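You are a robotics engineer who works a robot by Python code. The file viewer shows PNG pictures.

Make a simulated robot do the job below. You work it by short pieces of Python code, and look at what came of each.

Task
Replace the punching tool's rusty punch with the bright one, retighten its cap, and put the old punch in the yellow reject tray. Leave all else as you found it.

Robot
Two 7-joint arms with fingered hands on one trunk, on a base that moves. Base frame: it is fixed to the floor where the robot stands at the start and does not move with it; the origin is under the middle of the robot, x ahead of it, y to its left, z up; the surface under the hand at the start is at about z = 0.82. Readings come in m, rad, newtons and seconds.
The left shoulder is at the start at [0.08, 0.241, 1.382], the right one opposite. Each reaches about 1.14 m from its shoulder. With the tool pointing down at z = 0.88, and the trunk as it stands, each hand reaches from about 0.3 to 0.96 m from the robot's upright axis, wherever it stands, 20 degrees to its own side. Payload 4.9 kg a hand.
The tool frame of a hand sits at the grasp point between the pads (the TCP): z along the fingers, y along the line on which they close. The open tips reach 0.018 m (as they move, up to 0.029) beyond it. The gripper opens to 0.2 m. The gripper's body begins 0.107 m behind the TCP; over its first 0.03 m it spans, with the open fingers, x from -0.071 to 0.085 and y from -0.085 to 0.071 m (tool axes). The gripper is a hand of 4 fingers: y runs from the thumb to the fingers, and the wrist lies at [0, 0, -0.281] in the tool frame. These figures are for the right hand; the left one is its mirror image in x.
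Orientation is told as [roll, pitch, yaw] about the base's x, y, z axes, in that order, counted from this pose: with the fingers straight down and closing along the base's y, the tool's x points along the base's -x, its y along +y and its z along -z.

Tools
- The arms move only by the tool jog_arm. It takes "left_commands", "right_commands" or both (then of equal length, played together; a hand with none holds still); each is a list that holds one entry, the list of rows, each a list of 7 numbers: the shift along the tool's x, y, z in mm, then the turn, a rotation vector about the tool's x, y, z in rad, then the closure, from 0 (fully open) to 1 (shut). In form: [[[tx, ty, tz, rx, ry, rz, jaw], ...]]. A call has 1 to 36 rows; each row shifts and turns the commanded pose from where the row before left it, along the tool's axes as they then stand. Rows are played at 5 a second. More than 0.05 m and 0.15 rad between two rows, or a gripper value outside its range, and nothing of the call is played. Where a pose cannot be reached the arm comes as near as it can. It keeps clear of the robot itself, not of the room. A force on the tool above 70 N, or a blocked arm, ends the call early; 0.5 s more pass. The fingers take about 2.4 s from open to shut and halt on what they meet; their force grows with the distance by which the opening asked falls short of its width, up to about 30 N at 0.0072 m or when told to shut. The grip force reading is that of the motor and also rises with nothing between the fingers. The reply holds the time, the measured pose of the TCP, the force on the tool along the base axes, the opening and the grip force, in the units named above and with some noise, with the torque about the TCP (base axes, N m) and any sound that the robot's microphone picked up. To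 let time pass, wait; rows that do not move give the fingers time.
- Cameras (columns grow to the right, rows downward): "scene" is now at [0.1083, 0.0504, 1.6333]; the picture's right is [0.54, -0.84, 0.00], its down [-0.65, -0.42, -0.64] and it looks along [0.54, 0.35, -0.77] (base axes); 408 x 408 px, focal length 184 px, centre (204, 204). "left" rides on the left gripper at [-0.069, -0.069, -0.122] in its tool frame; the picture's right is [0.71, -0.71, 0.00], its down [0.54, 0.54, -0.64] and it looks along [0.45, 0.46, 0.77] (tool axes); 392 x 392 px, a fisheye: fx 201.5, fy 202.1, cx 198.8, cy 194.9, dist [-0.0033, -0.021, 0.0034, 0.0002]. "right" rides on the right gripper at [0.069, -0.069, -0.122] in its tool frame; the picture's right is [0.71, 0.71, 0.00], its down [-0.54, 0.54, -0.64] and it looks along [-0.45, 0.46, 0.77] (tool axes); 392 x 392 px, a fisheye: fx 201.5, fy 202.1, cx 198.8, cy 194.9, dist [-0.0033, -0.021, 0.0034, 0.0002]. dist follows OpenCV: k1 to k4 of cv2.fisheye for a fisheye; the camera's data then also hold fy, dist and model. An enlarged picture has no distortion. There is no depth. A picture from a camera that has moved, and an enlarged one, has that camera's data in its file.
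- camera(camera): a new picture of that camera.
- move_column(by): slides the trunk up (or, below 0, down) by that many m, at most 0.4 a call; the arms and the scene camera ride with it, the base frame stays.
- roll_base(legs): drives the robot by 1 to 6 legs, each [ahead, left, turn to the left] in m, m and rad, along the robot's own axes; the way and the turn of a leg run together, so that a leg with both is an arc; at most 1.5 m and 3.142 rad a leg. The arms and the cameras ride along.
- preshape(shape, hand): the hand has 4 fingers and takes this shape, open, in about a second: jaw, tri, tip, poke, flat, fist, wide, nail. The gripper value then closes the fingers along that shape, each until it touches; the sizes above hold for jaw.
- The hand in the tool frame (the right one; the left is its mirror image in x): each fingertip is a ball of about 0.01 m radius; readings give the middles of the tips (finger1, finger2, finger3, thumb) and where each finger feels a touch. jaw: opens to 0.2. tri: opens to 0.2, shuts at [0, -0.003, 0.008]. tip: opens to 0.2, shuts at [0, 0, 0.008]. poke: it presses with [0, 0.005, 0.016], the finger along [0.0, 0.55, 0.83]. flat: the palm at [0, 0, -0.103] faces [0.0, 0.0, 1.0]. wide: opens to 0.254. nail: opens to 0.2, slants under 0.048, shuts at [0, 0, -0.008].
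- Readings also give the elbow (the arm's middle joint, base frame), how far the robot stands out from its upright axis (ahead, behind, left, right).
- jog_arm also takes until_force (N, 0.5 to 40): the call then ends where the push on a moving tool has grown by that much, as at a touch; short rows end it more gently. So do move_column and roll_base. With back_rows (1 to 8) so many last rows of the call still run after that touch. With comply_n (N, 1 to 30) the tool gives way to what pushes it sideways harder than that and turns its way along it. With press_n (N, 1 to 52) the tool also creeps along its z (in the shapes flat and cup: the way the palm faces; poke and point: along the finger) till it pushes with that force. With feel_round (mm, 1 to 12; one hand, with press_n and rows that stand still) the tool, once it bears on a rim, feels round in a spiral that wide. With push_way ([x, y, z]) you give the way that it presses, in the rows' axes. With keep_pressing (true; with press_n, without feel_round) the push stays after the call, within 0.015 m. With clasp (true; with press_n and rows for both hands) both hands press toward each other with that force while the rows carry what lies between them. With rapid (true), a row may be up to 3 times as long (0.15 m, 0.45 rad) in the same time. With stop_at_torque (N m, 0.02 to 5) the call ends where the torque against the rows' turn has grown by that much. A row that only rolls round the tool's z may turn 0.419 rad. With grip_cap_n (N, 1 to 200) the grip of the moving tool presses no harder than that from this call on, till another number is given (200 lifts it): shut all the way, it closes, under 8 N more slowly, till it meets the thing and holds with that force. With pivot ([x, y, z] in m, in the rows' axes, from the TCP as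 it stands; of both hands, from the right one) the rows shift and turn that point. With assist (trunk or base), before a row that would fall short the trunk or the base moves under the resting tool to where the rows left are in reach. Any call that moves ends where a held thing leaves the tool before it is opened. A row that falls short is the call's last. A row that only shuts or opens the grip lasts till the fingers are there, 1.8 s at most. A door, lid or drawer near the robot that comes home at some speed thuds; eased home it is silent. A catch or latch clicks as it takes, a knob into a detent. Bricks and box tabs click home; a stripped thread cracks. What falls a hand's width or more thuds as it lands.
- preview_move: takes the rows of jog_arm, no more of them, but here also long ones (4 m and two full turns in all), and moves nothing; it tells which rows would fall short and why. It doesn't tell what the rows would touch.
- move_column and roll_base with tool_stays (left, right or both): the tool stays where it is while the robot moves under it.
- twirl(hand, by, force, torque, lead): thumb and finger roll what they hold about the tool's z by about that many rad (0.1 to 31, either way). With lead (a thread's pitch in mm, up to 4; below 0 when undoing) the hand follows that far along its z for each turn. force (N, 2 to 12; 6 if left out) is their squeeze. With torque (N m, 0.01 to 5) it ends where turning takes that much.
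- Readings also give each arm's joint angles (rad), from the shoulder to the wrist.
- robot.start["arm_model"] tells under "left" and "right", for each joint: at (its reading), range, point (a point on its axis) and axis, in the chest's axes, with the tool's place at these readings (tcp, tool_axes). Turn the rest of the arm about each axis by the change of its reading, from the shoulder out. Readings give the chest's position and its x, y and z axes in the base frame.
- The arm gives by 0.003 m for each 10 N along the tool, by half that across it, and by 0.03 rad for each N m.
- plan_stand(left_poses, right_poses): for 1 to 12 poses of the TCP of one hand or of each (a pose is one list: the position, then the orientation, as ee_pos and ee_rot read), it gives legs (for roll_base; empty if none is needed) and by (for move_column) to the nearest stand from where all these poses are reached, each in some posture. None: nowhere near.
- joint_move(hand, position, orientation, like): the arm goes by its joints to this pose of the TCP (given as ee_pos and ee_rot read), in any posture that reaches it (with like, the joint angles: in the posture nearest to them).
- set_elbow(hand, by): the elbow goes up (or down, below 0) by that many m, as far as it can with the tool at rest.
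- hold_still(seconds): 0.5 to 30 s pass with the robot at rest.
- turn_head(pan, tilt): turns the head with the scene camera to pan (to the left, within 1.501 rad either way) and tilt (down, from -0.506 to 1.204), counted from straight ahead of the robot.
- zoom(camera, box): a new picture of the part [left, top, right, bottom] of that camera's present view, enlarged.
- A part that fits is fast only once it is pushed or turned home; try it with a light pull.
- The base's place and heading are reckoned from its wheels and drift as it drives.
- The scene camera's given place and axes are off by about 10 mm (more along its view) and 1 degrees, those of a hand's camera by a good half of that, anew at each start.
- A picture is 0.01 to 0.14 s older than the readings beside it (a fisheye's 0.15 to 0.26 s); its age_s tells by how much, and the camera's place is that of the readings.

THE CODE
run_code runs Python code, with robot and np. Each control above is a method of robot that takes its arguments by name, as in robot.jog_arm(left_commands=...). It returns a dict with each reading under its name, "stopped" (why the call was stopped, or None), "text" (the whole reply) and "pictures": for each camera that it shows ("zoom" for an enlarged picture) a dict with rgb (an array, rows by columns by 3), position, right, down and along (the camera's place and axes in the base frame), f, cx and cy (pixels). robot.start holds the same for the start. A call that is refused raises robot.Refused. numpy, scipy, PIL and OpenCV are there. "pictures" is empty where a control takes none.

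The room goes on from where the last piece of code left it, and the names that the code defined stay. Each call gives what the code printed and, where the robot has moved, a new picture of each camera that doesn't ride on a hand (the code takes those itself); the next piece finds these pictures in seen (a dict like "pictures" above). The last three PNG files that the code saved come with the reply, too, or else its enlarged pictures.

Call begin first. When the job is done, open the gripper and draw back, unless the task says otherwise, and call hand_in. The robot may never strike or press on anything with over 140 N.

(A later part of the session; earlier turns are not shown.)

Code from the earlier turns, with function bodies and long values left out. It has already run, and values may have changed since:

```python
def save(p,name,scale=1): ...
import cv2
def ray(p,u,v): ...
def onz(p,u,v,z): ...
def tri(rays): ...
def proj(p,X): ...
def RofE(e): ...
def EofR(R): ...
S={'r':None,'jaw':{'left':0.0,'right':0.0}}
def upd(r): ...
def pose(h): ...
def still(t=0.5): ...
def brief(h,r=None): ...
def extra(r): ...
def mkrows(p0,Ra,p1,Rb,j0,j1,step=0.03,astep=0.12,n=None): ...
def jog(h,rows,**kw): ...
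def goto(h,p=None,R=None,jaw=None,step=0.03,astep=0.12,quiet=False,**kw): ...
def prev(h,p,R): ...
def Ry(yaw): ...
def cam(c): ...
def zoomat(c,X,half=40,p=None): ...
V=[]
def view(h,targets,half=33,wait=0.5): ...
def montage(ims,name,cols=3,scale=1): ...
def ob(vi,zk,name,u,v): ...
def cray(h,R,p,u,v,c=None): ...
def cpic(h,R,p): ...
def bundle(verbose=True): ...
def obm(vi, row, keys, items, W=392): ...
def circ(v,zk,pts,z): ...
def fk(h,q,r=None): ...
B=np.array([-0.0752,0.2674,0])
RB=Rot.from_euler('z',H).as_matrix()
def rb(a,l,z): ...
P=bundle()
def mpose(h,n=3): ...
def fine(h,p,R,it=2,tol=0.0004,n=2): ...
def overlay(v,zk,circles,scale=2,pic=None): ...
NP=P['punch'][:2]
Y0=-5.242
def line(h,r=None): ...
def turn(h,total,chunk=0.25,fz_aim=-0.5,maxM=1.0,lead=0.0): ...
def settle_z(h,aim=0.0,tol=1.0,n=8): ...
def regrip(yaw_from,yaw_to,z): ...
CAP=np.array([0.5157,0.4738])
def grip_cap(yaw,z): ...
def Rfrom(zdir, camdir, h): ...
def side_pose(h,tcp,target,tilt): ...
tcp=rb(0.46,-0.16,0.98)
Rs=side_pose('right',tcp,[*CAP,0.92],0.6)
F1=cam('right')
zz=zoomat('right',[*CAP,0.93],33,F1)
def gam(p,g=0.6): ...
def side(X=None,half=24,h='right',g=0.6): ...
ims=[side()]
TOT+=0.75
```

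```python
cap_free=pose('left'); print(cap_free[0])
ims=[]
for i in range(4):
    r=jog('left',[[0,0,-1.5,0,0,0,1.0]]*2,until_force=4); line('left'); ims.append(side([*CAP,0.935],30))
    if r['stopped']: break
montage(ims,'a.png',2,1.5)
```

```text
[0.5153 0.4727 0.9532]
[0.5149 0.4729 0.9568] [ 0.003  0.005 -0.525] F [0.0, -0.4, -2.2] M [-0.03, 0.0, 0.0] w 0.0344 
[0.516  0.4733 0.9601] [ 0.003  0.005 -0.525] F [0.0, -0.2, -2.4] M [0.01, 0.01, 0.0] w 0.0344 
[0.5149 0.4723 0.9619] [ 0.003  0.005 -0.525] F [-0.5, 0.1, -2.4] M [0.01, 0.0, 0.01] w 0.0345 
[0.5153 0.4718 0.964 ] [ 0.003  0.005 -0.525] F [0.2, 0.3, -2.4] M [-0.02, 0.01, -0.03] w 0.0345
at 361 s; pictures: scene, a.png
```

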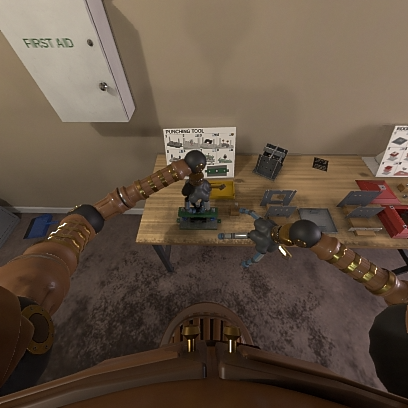

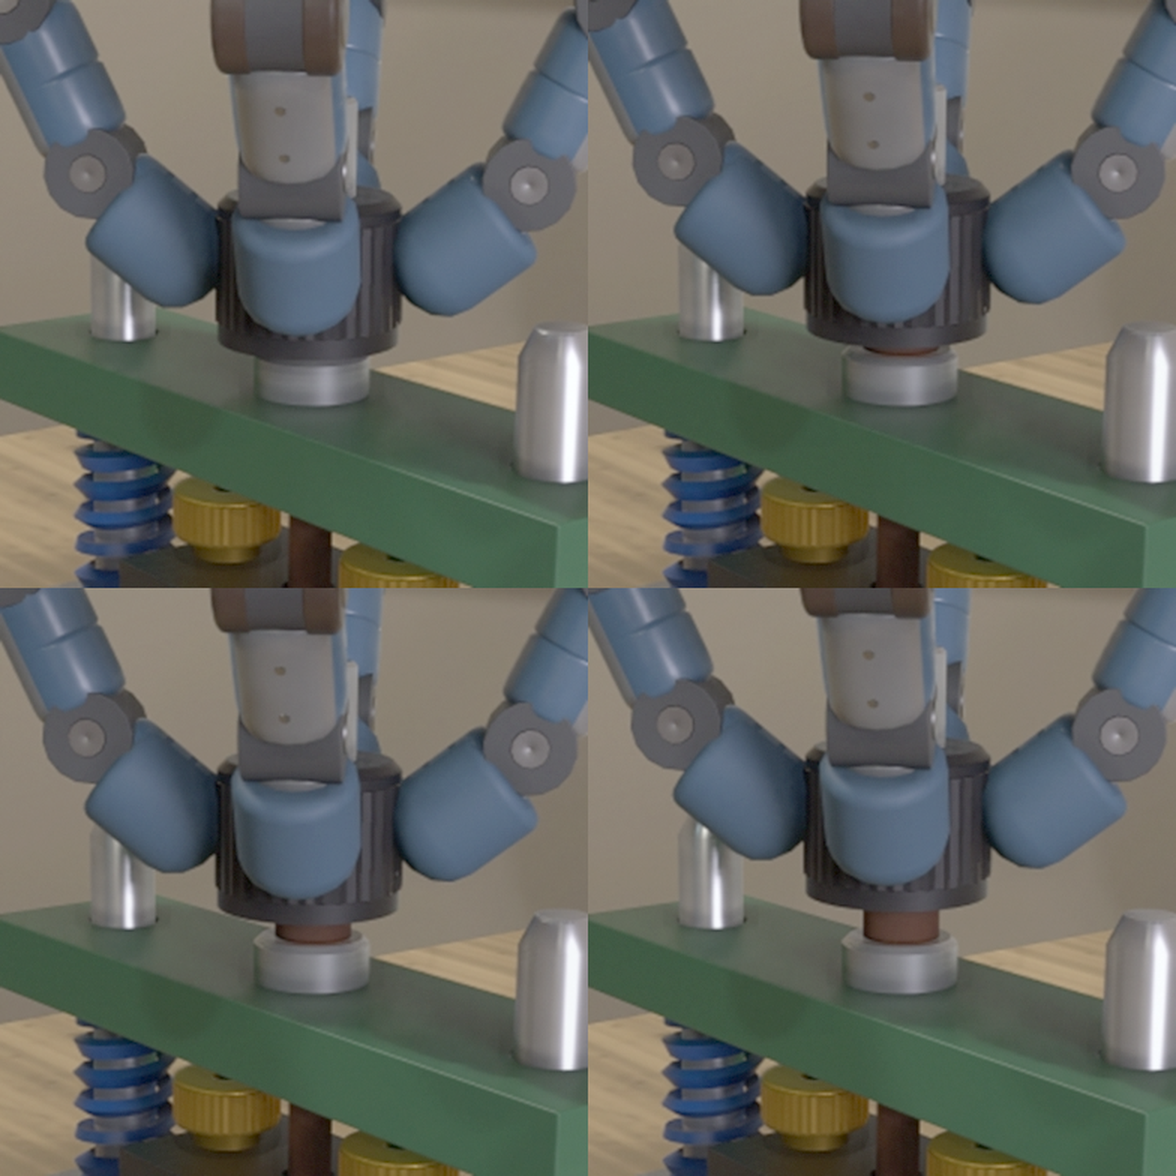

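```python
r=jog('left',[[0,0,-3,0,0,0,1.0]]*8,until_force=4); line('left')
imA=side([*CAP,0.945],33)
goto('left',[*CAP,1.04],Ry(-0.525),step=0.015)
goto('left',rb(0.56,0.33,1.08),Ry(-0.525))
vS=view('right',{'cap':[*CAP,0.92],'punch':[*NP,0.88]})
montage([imA,gam(vS['z']['cap'])['rgb'][::-1,::-1],gam(vS['z']['punch'])['rgb'][::-1,::-1]],'a.png',3,1.3)
cc=[(CAP,0.921,0.012,(0,255,255)),(CAP,0.932,0.012,(255,255,0)),(CAP,0.946,0.008,(255,0,0))]
pc=[(NP,0.9036,0.008,(255,0,0)),(NP,0.8896,0.008,(255,255,0)),(NP,0.860,0.005,(0,255,255))]
montage([overlay(vS,'cap',cc)[::-1,::-1],overlay(vS,'punch',pc)[::-1,::-1]],'b.png',2)
```

```text
[0.5155 0.4739 0.9891] [ 0.003  0.005 -0.525] F [0.8, -0.5, -2.1] M [-0.04, 0.01, -0.01] w 0.0344 
left t 364.5 pos [0.5144 0.4754 1.0402] rot [-0.001 -0.004 -0.525] F [0.3, -0.4, -2.1] M [0.0, -0.01, 0.01] w 0.0344 gf 30.0 stopped None
   >> left_touch: [[-0.0197, -0.0002, 0.0068], [-0.0009, 0.0199, 0.007], [0.0196, -0.0002, 0.0069], [0.0003, -0.0185, 0.0075]]
   >> left joints allow a turn about the tool's z of: [5.061, -1.047]
left t 367.8 pos [0.3794 0.7313 1.0785] rot [-0.003 -0.004 -0.525] F [0.6, -0.3, -2.4] M [0.0, 0.01, 0.01] w 0.0344 gf 30.5 stopped None
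   >> left_touch: [[-0.0185, -0.0002, 0.0069], [0.0, 0.0206, 0.007], [0.0196, -0.0003, 0.0068], [0.0005, -0.0192, 0.0069]]
   >> left joints allow a turn about the tool's z of: [4.712, -1.396]
at 368 s; pictures: scene, a.png, b.png
```

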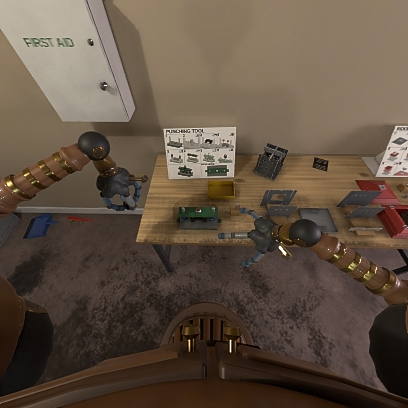

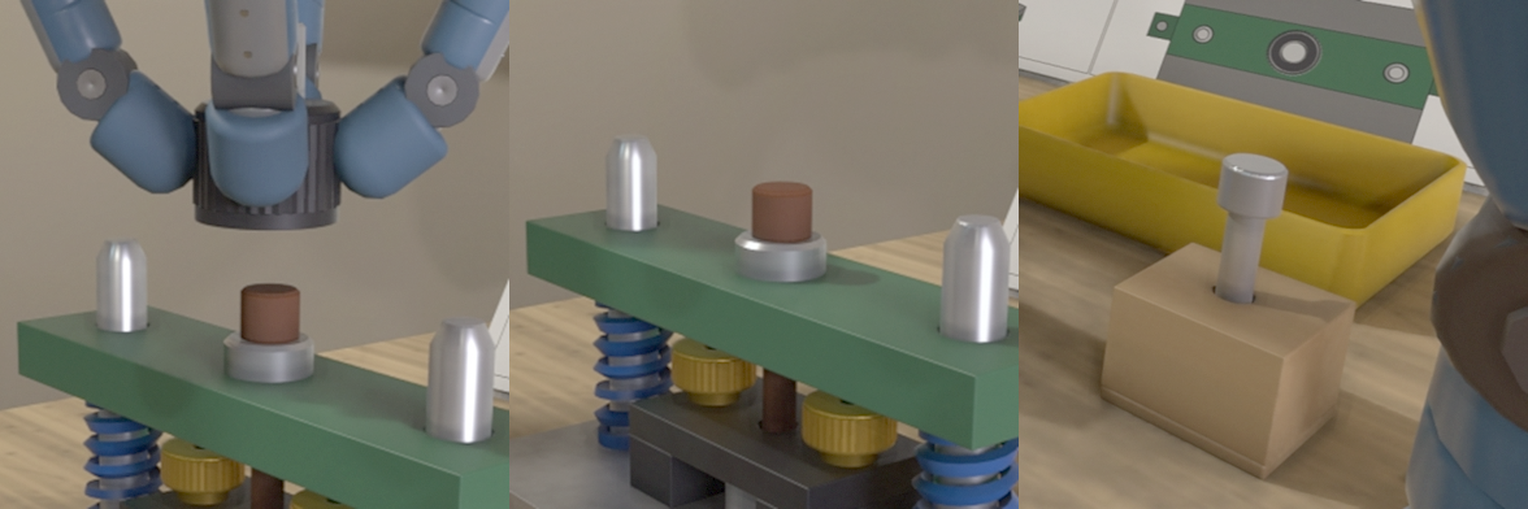

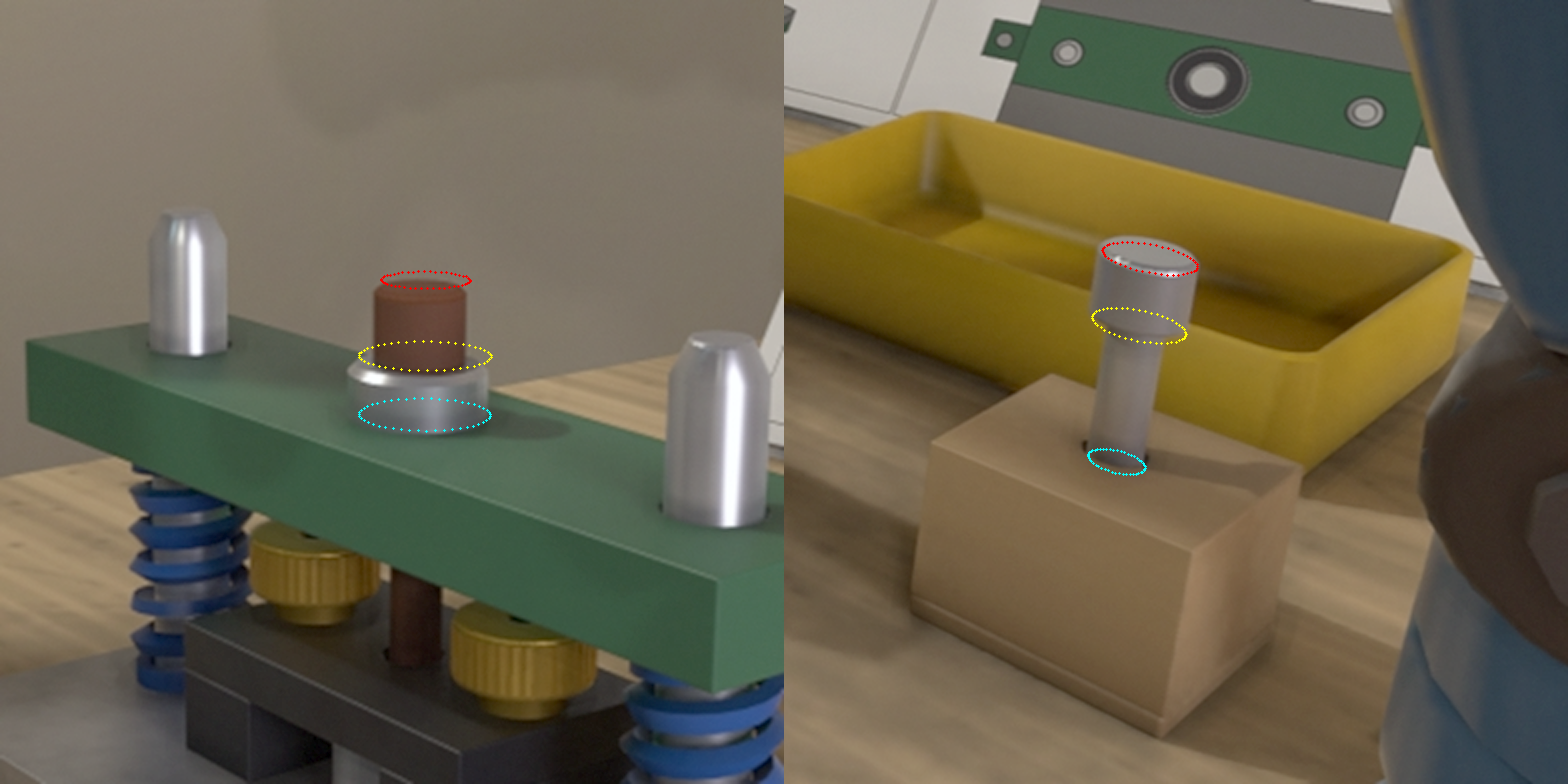

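```python
ltcp=rb(0.53,0.31,0.94); Rls=side_pose('left',ltcp,[*CAP,0.92],0.3)
goto('left',rb(0.54,0.33,1.05),Ry(-2.0),quiet=True)
prev('left',ltcp,Rls)
goto('left',rb(0.53,0.31,1.02),Rls,quiet=True)
goto('left',ltcp,Rls,step=0.015,until_force=6)
YR=1.041
goto('right',rb(0.50,-0.14,1.06),Ry(0.5),jaw=0.5,quiet=True)
goto('right',[*CAP,1.02],Ry(YR),jaw=0.5)
print(S['r']['right_joint angles'])
v=view('right',{'cap':[*CAP,0.94]}); vl=view('left',{'cap':[*CAP,0.94]})
cc=[(CAP,0.921,0.0125,(0,255,255)),(CAP,0.944,0.008,(255,0,0)),(P['pilR'],0.949,0.005,(255,0,0)),(P['pilL'],0.949,0.005,(255,0,0))]
montage([overlay(v,'cap',cc),overlay(vl,'cap',cc)[::-1,::-1]],'b.png',2)
montage([v['full'],vl['full']],'a.png',2,2)
```

```text
every row is in reach
left fingertips at the last pose, as now bent (base frame): [[0.332, 0.709, 0.928], [0.351, 0.68, 0.938], [0.381, 0.701, 0.938], [0.361, 0.729, 0.928]]
left t 378.1 pos [0.3561 0.7037 0.9413] rot [0.216 0.212 2.986] F [0.7, 0.1, -2.6] M [-0.01, 0.01, 0.0] w 0.0345 gf 30.1 stopped None
   >> left_touch: [[-0.0187, -0.0001, 0.0061], [-0.0001, 0.02, 0.007], [0.0201, 0.0004, 0.0072], [0.0, -0.0189, 0.0074]]
   >> left joints allow a turn about the tool's z of: [2.094, -4.887]
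right t 382.8 pos [0.5157 0.4759 1.0216] rot [ 1.000e-03 -4.000e-03  1.036e+00] F [-0.5, 0.9, -0.3] M [0.01, -0.02, 0.01] w 0.0999 gf 0.1 stopped None
   >> left_touch: [[-0.0188, -0.0002, 0.0068], [-0.0002, 0.0198, 0.0074], [0.0199, -0.0003, 0.0076], [-0.0005, -0.0188, 0.0071]]
   >> right joints allow a turn about the tool's z of: [4.189, -2.094]
[0.354, 1.269, -1.623, 1.712, 1.26, -1.559, -0.983]
at 384 s; pictures: scene, b.png, a.png
```

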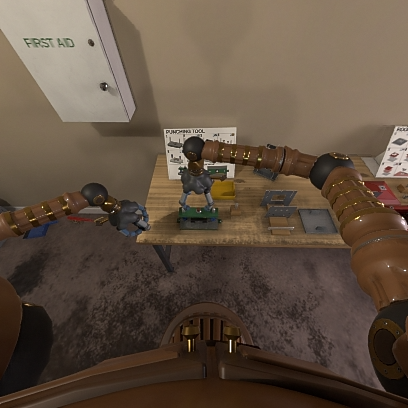

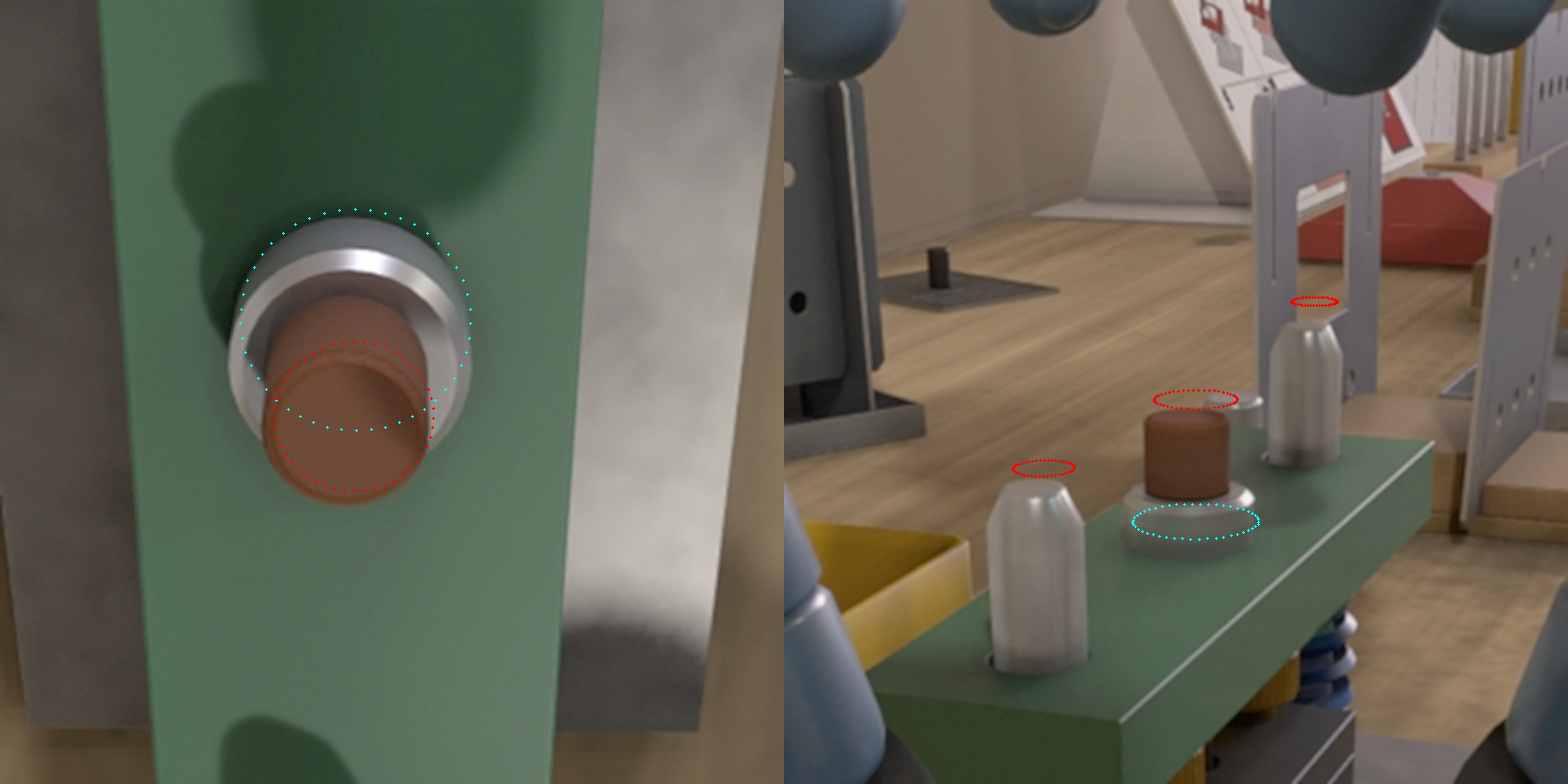

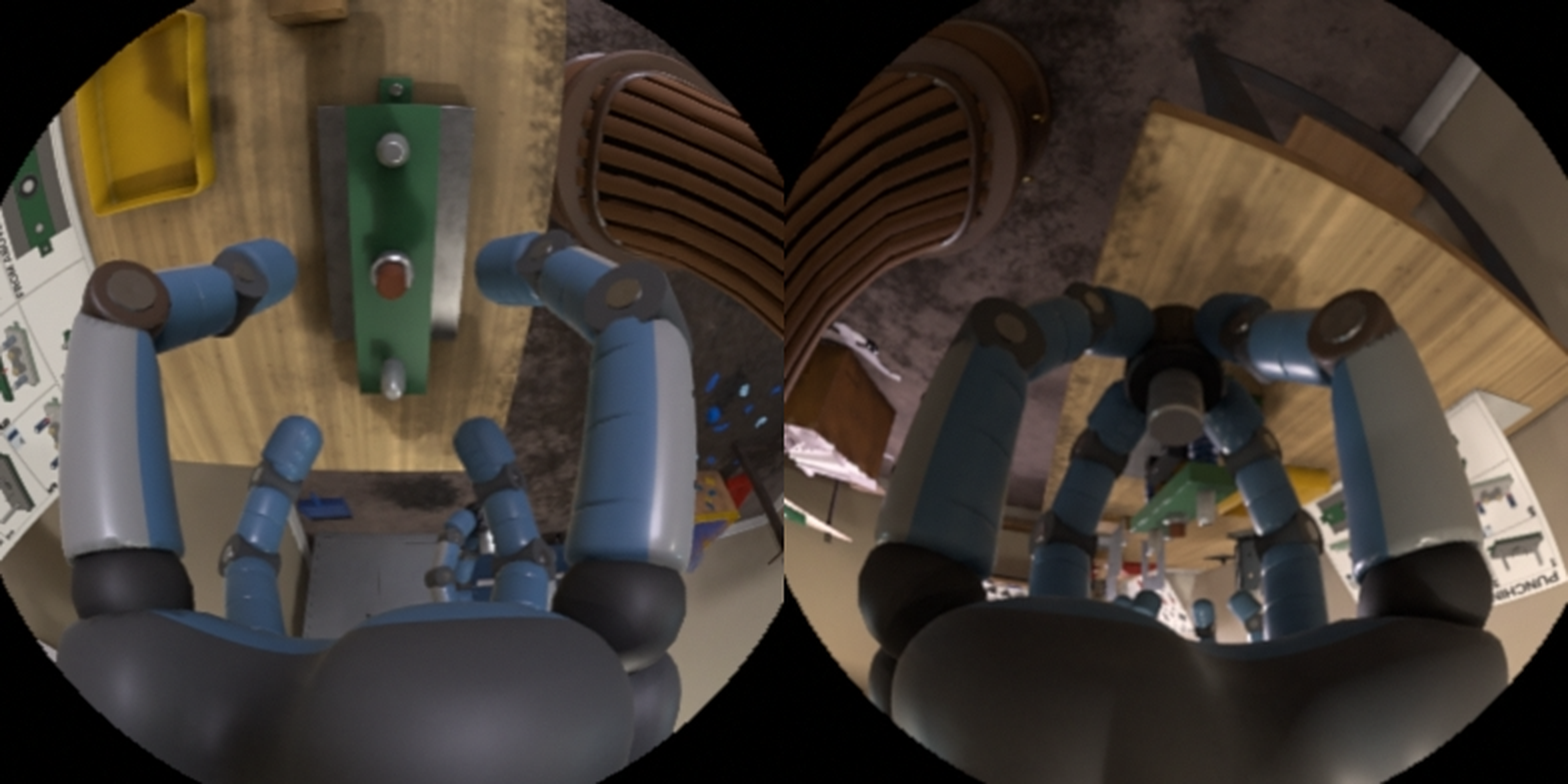

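```python
HOLE=np.array([0.5153,0.4745])
goto('right',[*HOLE,0.985],Ry(YR),jaw=0.82,step=0.01,quiet=True)
fine('right',[*HOLE,0.975],Ry(YR),it=1,n=1)
goto('right',[*HOLE,0.947],Ry(YR),step=0.005,until_force=3)
fine('right',[*HOLE,0.947],Ry(YR),it=3,n=1)
def sideL(z=0.935,half=26,X=None): return side([*(HOLE if X is None else X),z],half,'left')
def own(h='right',dz=0.01,half=45):
    p,R=pose(h); return gam(zoomat(h,p+R@np.array([0,0,dz]),half))['rgb']
montage([sideL(),own()],'a.png',2,2)
```

```text
right fine: err mm [0.8 0.7 1.7] ang 0.0032 F [0.7 0.2 0. ] M [-0.01  0.    0.03]
right t 388.9 pos [0.5134 0.4749 0.9465] rot [0.    0.002 1.034] F [0.4, -0.2, 0.2] M [0.03, -0.01, -0.04] w 0.0357 gf 0.1 stopped None
   >> left_touch: [[-0.0191, 0.0007, 0.0072], [-0.0003, 0.0201, 0.0065], [0.0197, 0.0001, 0.0063], [-0.0007, -0.0188, 0.007]]
   >> right joints allow a turn about the tool's z of: [4.538, -1.92]
right fine: err mm [ 0.8  0.6 -0.4] ang 0.0085 F [-0.5  0.4  0.8] M [ 0.    0.01 -0.03]
at 394 s; pictures: scene, a.png
```

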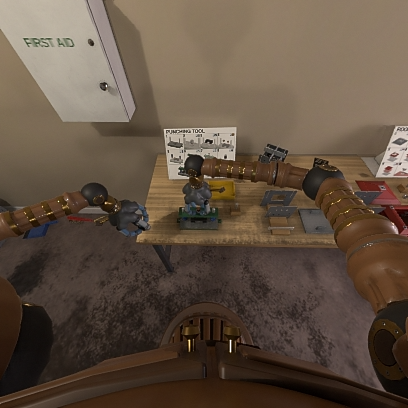

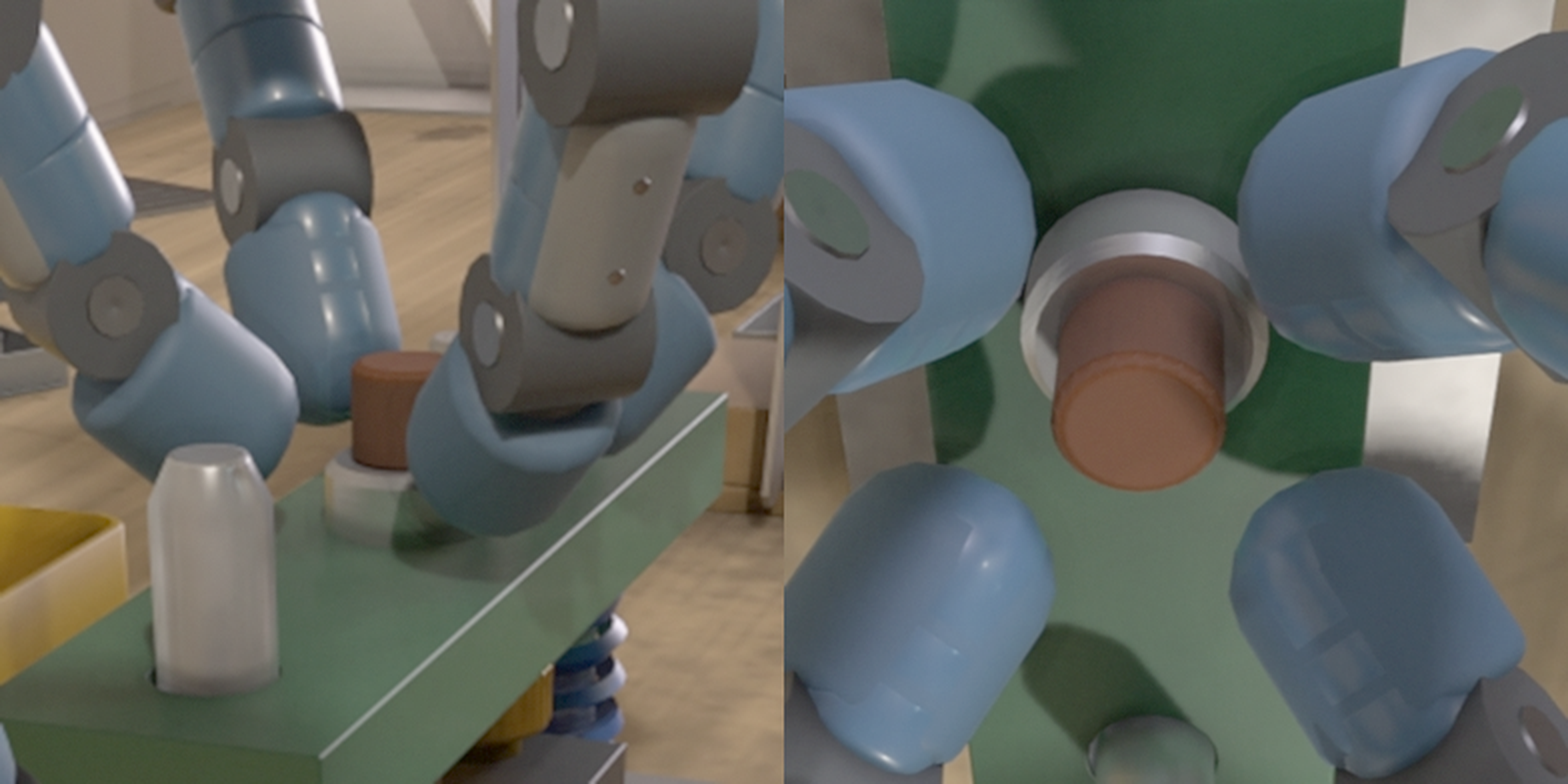

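```python
def touch(h):
    r=S['r']; print('  tips',r[h+'_fingertips']); print('  touch',r.get(h+'_touch'),'gf',r[h+'_grip_force'])
r=jog('right',[[0,0,0,0,0,0,1.0]]*4,grip_cap_n=6); line('right'); touch('right')
r=jog('right',[[0,0,0,0,0,0,1.0]]*4,grip_cap_n=14); line('right'); touch('right')
montage([sideL(),own()],'a.png',2,2)
```

```text
[0.5165 0.4748 0.9469] [-9.000e-03  1.000e-03  1.033e+00] F [0.8, -0.7, 0.5] M [0.0, -0.05, 0.02] w 0.0093 
  tips [[0.0174, 0.0002, 0.008], [0.0006, 0.0172, 0.0085], [-0.0153, 0.0003, 0.0081], [-0.0001, -0.015, 0.009]]
  touch [[0.0101, 0.0014, 0.0088], [0.0009, 0.0093, 0.0095], [-0.0067, 0.0002, 0.0072], [0.0009, -0.0079, 0.009]] gf 4.2
[0.5165 0.4749 0.9468] [-9.000e-03  1.000e-03  1.033e+00] F [0.7, -1.3, -0.1] M [-0.03, 0.01, 0.0] w 0.0099 
  tips [[0.0163, 0.0, 0.0093], [-0.0005, 0.0156, 0.0084], [-0.0153, 0.0003, 0.0081], [-0.0001, -0.015, 0.009]]
  touch [[0.0098, 0.0005, 0.0085], [0.0013, 0.0093, 0.0084], [-0.0069, -0.0002, 0.0082], [0.0005, -0.0076, 0.0089]] gf 9.8
at 398 s; pictures: scene, a.png
```

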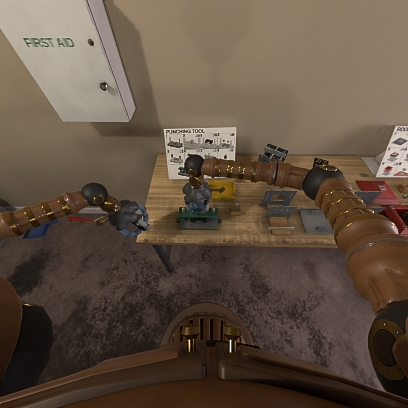

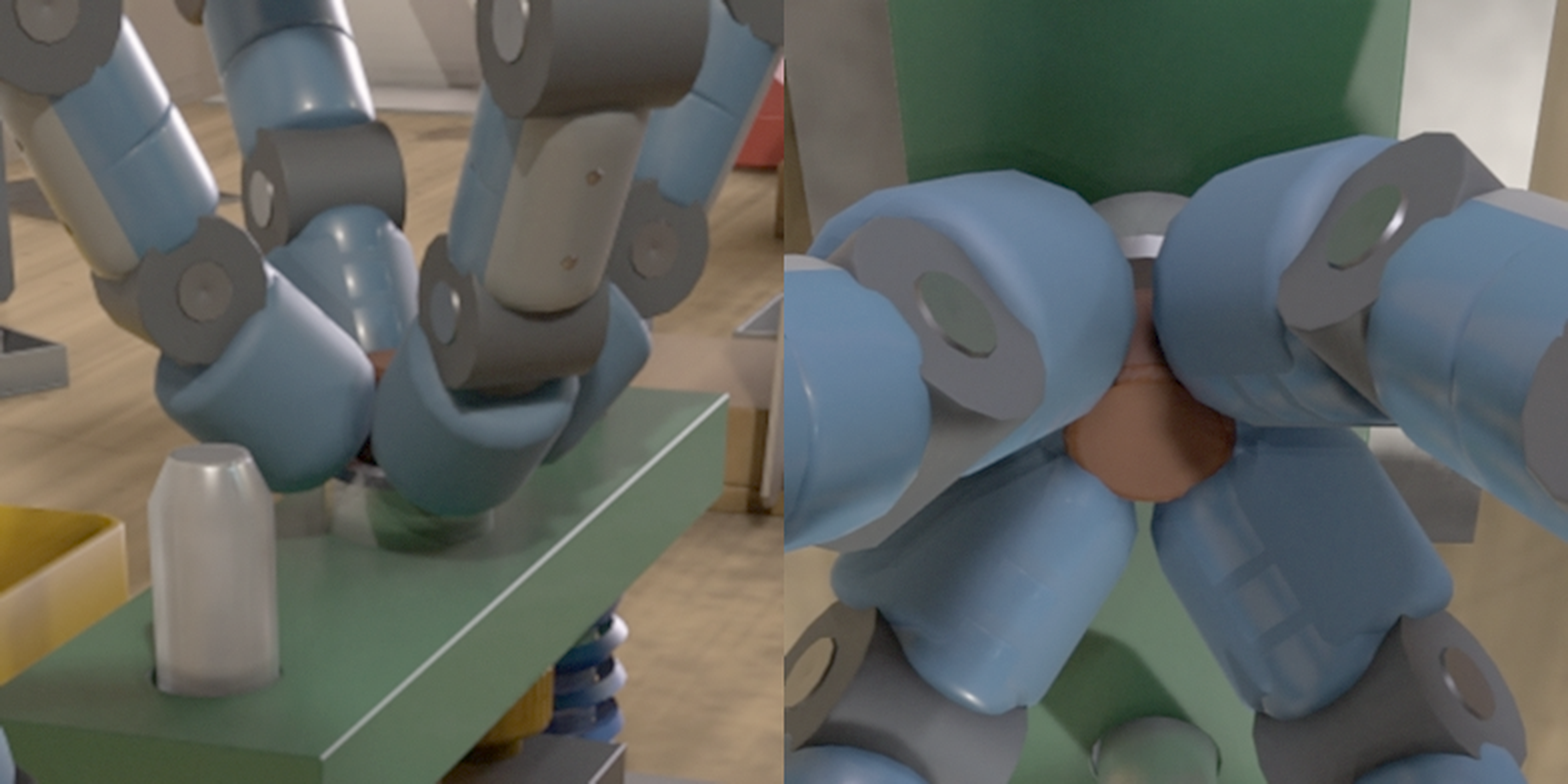

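```python
pg,Rg=pose('right'); print(pg)
ims=[]
def up_track(h,xy,z,R,step=0.003,uf=4):
    return goto(h,[xy[0],xy[1],z],R,step=step,until_force=uf,quiet=True)
for z in (0.953,0.963,0.978,0.993):
    r=up_track('right',pg[:2]-[0.0003,0.0003],z,Ry(1.033)); line('right'); ims.append(sideL(0.945,33))
    if r['stopped']: break
touch('right')
montage(ims,'a.png',2,1.5)
```

```text
[0.5165 0.4749 0.9468]
[0.5156 0.4749 0.9535] [ 0.    -0.005  1.036] F [-0.1, -0.7, -0.9] M [-0.03, -0.01, 0.01] w 0.0096 
[0.5171 0.4737 0.964 ] [0.004 0.003 1.039] F [0.6, -0.6, 0.4] M [0.0, 0.02, 0.03] w 0.0096 
[0.5155 0.4743 0.9785] [0.003 0.006 1.026] F [1.0, -1.7, -1.2] M [-0.03, -0.03, -0.02] w 0.0089 
[0.5152 0.4757 0.9912] [ 1.000e-03 -5.000e-03  1.036e+00] F [0.4, -1.5, -1.3] M [-0.03, 0.0, 0.0] w 0.0097 
  tips [[0.0161, 0.0003, 0.0079], [-0.0005, 0.0156, 0.0084], [-0.0135, 0.0001, 0.008], [0.0002, -0.0131, 0.008]]
  touch [[0.0098, 0.0013, 0.0083], [0.0014, 0.0098, 0.0074], [-0.0071, 0.0005, 0.008], [0.0008, -0.0078, 0.0093]] gf 13.9
at 403 s; pictures: scene, a.png
```

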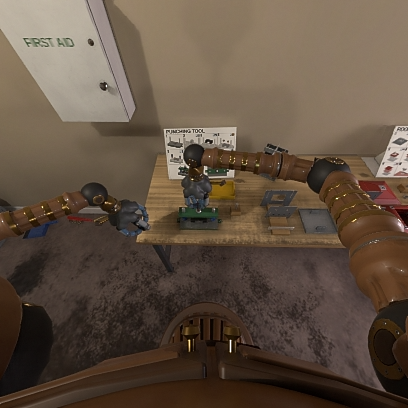

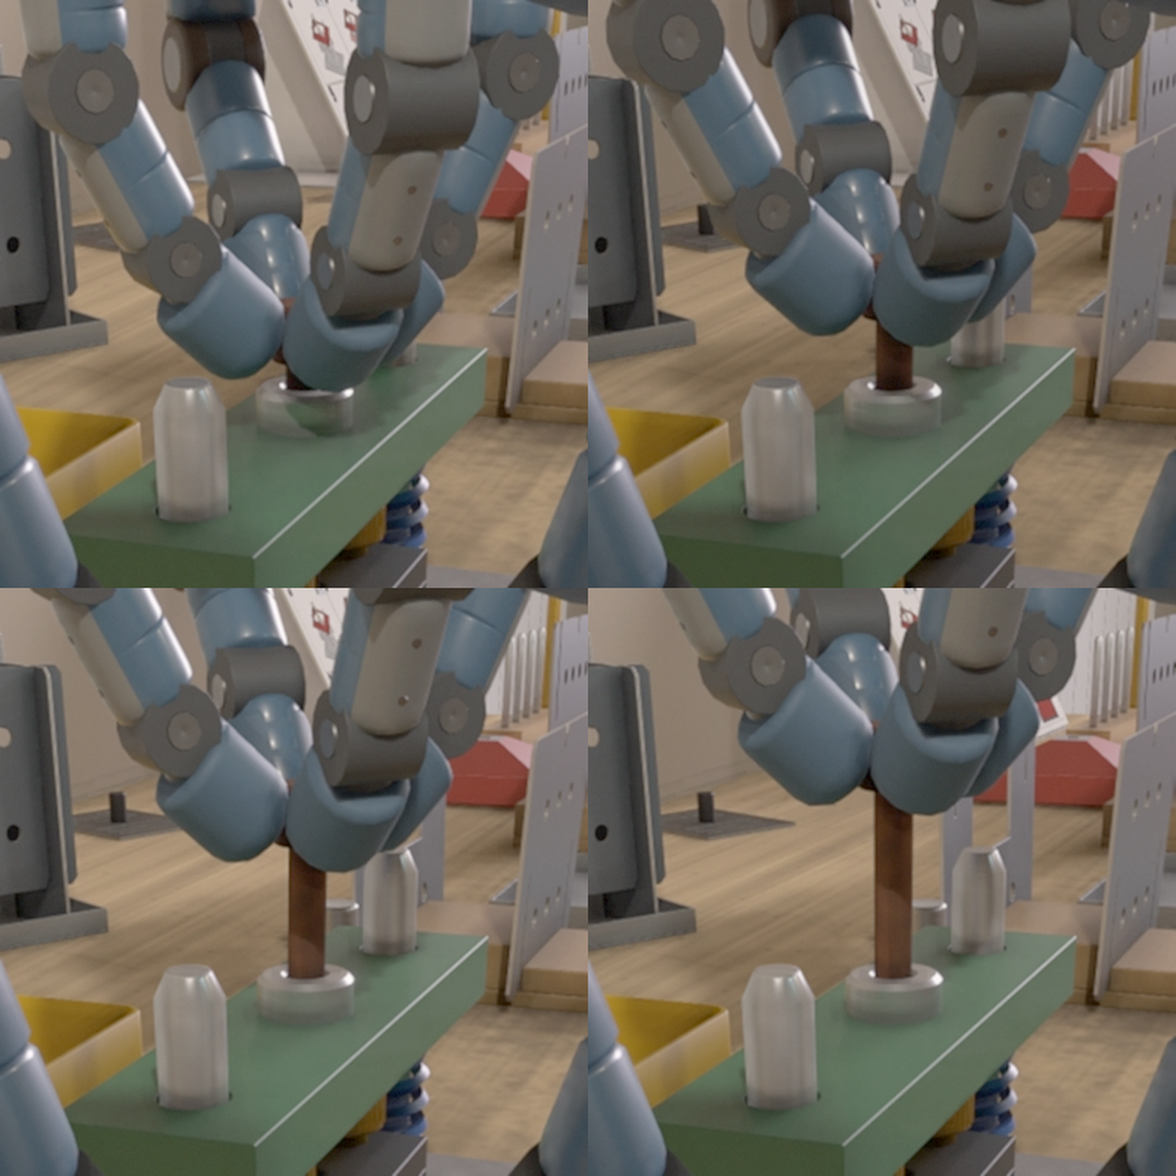

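```python
ims=[];REF=[]
for z in (1.006,1.018,1.028):
    r=up_track('right',pg[:2]-[0.0003,0.0003],z,Ry(1.033)); line('right')
    if r['stopped']: break
    ims.append(sideL(0.95,33)); 
    zr=zoomat('right',[*HOLE,0.935],33); ims.append(gam(zr)['rgb']); REF.append((pose('right'),zr))
montage(ims,'a.png',2,1.3)
save(zoomat('scene',[*CAP,0.95],34),'b.png',2)
```

```text
[0.5171 0.4758 1.0087] [-1.000e-03  1.000e-03  1.035e+00] F [-1.0, 0.1, 0.7] M [-0.04, 0.0, -0.02] w 0.0098 
[0.5172 0.4738 1.016 ] [-1.000e-03  3.000e-03  1.035e+00] F [0.1, -0.4, -1.1] M [0.05, 0.0, 0.01] w 0.0097 
[0.516  0.4747 1.0273] [ 1.000e-03 -4.000e-03  1.027e+00] F [0.5, 0.5, -0.2] M [0.02, 0.0, -0.02] w 0.0097
at 407 s; pictures: scene, a.png, b.png
```

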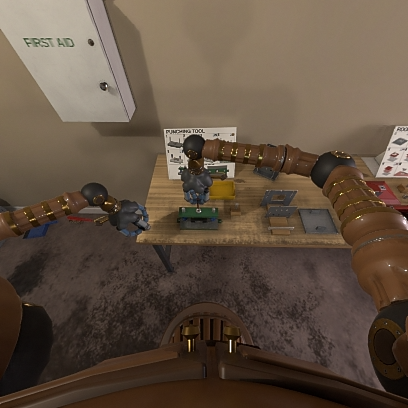

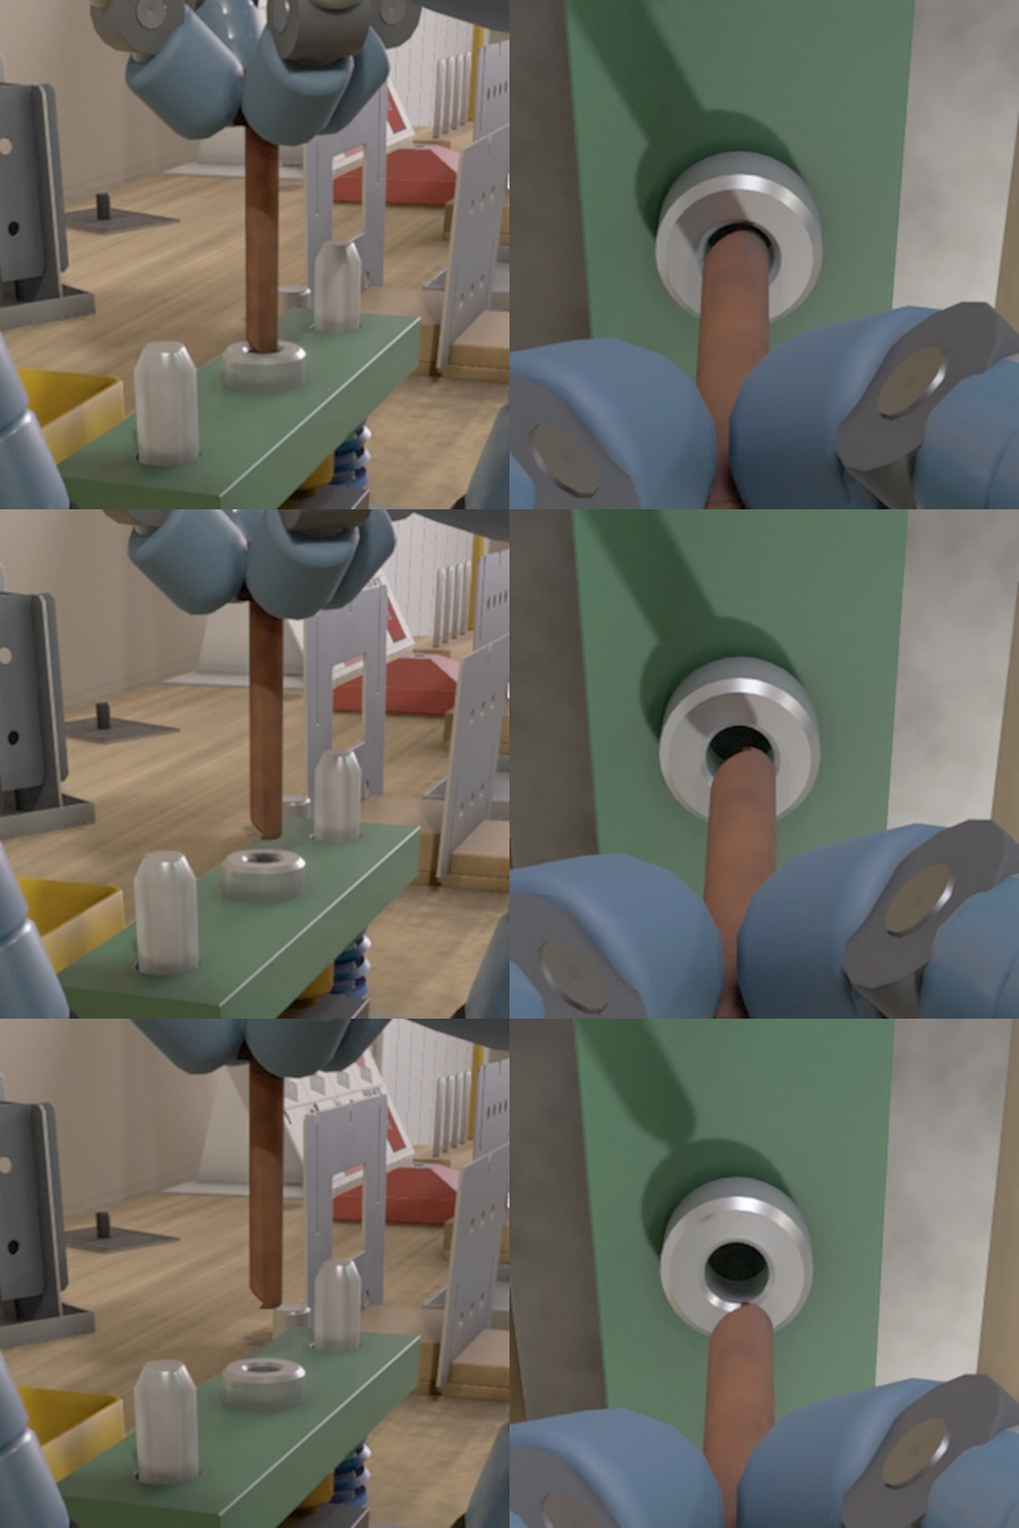

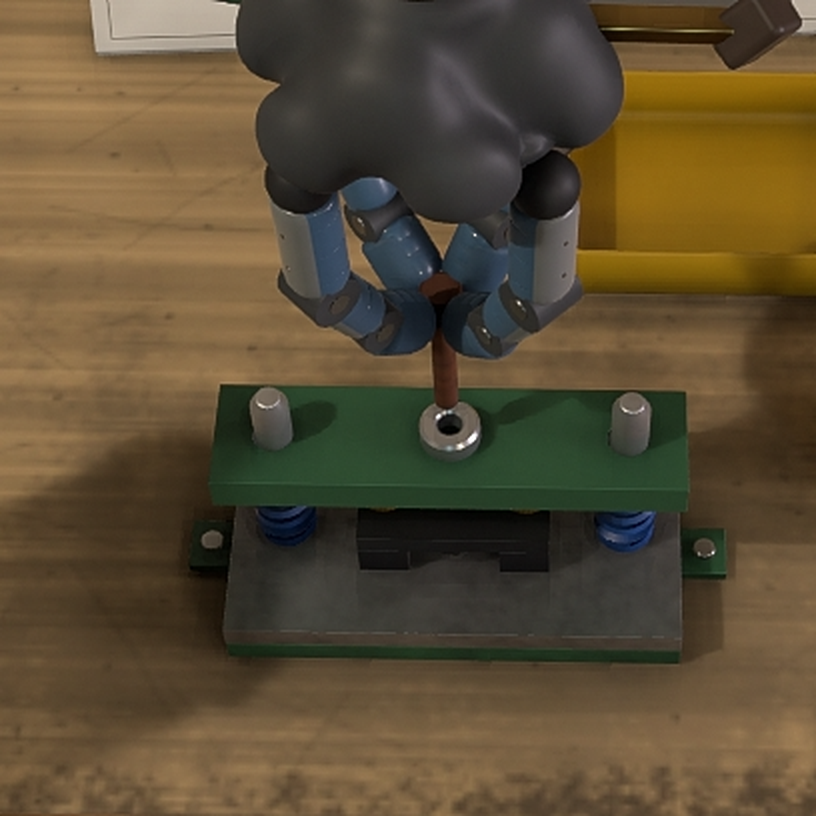

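```python
goto('right',[*HOLE,1.07],Ry(YR),step=0.015,quiet=True)
goto('right',rb(0.70,-0.06,1.08),Ry(-0.529),step=0.025)
v=view('right',{})
def ortho(v,z,a0,a1,l0,l1,res=0.001,pic=None):
    p=cpic(v['h'],v['R'],pic or v['full']) if 'h' in v else v
    A,Lf=np.meshgrid(np.arange(a1,a0,-res),np.arange(l1,l0,-res),indexing='ij')
    X=B+np.stack([A,Lf,np.full_like(A,z)],-1)@RB.T
    d=X-p['position']; c=np.stack([d@p['right'],d@p['down'],d@p['along']],-1)
    if p.get('model')=='fisheye':
        rr=np.hypot(c[...,0],c[...,1]); th=np.arctan2(rr,c[...,2]); k=p['dist']; thd=th*(1+k[0]*th**2+k[1]*th**4+k[2]*th**6+k[3]*th**8)
        u=p['cx']+p['f']*thd*c[...,0]/rr; w=p['cy']+p['fy']*thd*c[...,1]/rr
    else: u=p['cx']+p['f']*c[...,0]/c[...,2]; w=p['cy']+p['f']*c[...,1]/c[...,2]
    im=cv2.remap(np.asarray(p['rgb']).astype(np.uint8),u.astype(np.float32),w.astype(np.float32),cv2.INTER_CUBIC)
    for a in np.arange(np.ceil(a0*10)/10,a1,0.1):
        y=int((a1-a)/res); im[min(y,im.shape[0]-1),::4]=(255,0,0); cv2.putText(im,'%.1f'%a,(2,y),0,0.4,(255,255,255))
    for l in np.arange(np.ceil(l0*10)/10,l1,0.1):
        x=int((l1-l)/res); im[::4,min(x,im.shape[1]-1)]=(255,0,0); cv2.putText(im,'%.1f'%l,(x,12),0,0.4,(255,255,255))
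    return im
montage([ortho(V[5],0.82,0.5,1.1,-0.55,0.15),ortho(V[1],0.82,0.5,1.1,-0.55,0.15),ortho(V[7],0.82,0.5,1.1,-0.55,0.15),ortho(v,0.82,0.5,1.1,-0.55,0.15)],'a.png',2)
save(zoomat('scene',rb(0.8,-0.25,0.88),55),'b.png',2)
```

```text
right t 411.7 pos [0.6145 0.3925 1.0776] rot [-0.001  0.003 -0.533] F [-0.1, 0.0, -1.9] M [0.01, 0.0, 0.0] w 0.0094 gf 14.1 stopped None
   >> left_touch: [[-0.0193, 0.0005, 0.0067], [-0.0002, 0.0194, 0.0076], [0.0197, 0.0001, 0.0067], [0.0006, -0.0189, 0.0073]]
   >> right_touch: [[0.0101, 0.0009, 0.0075], [0.0009, 0.0091, 0.0087], [-0.0073, 0.0001, 0.0072], [0.0008, -0.0077, 0.0093]]
   >> right joints allow a turn about the tool's z of: [2.793, -3.316]
at 412 s; pictures: scene, a.png, b.png
```

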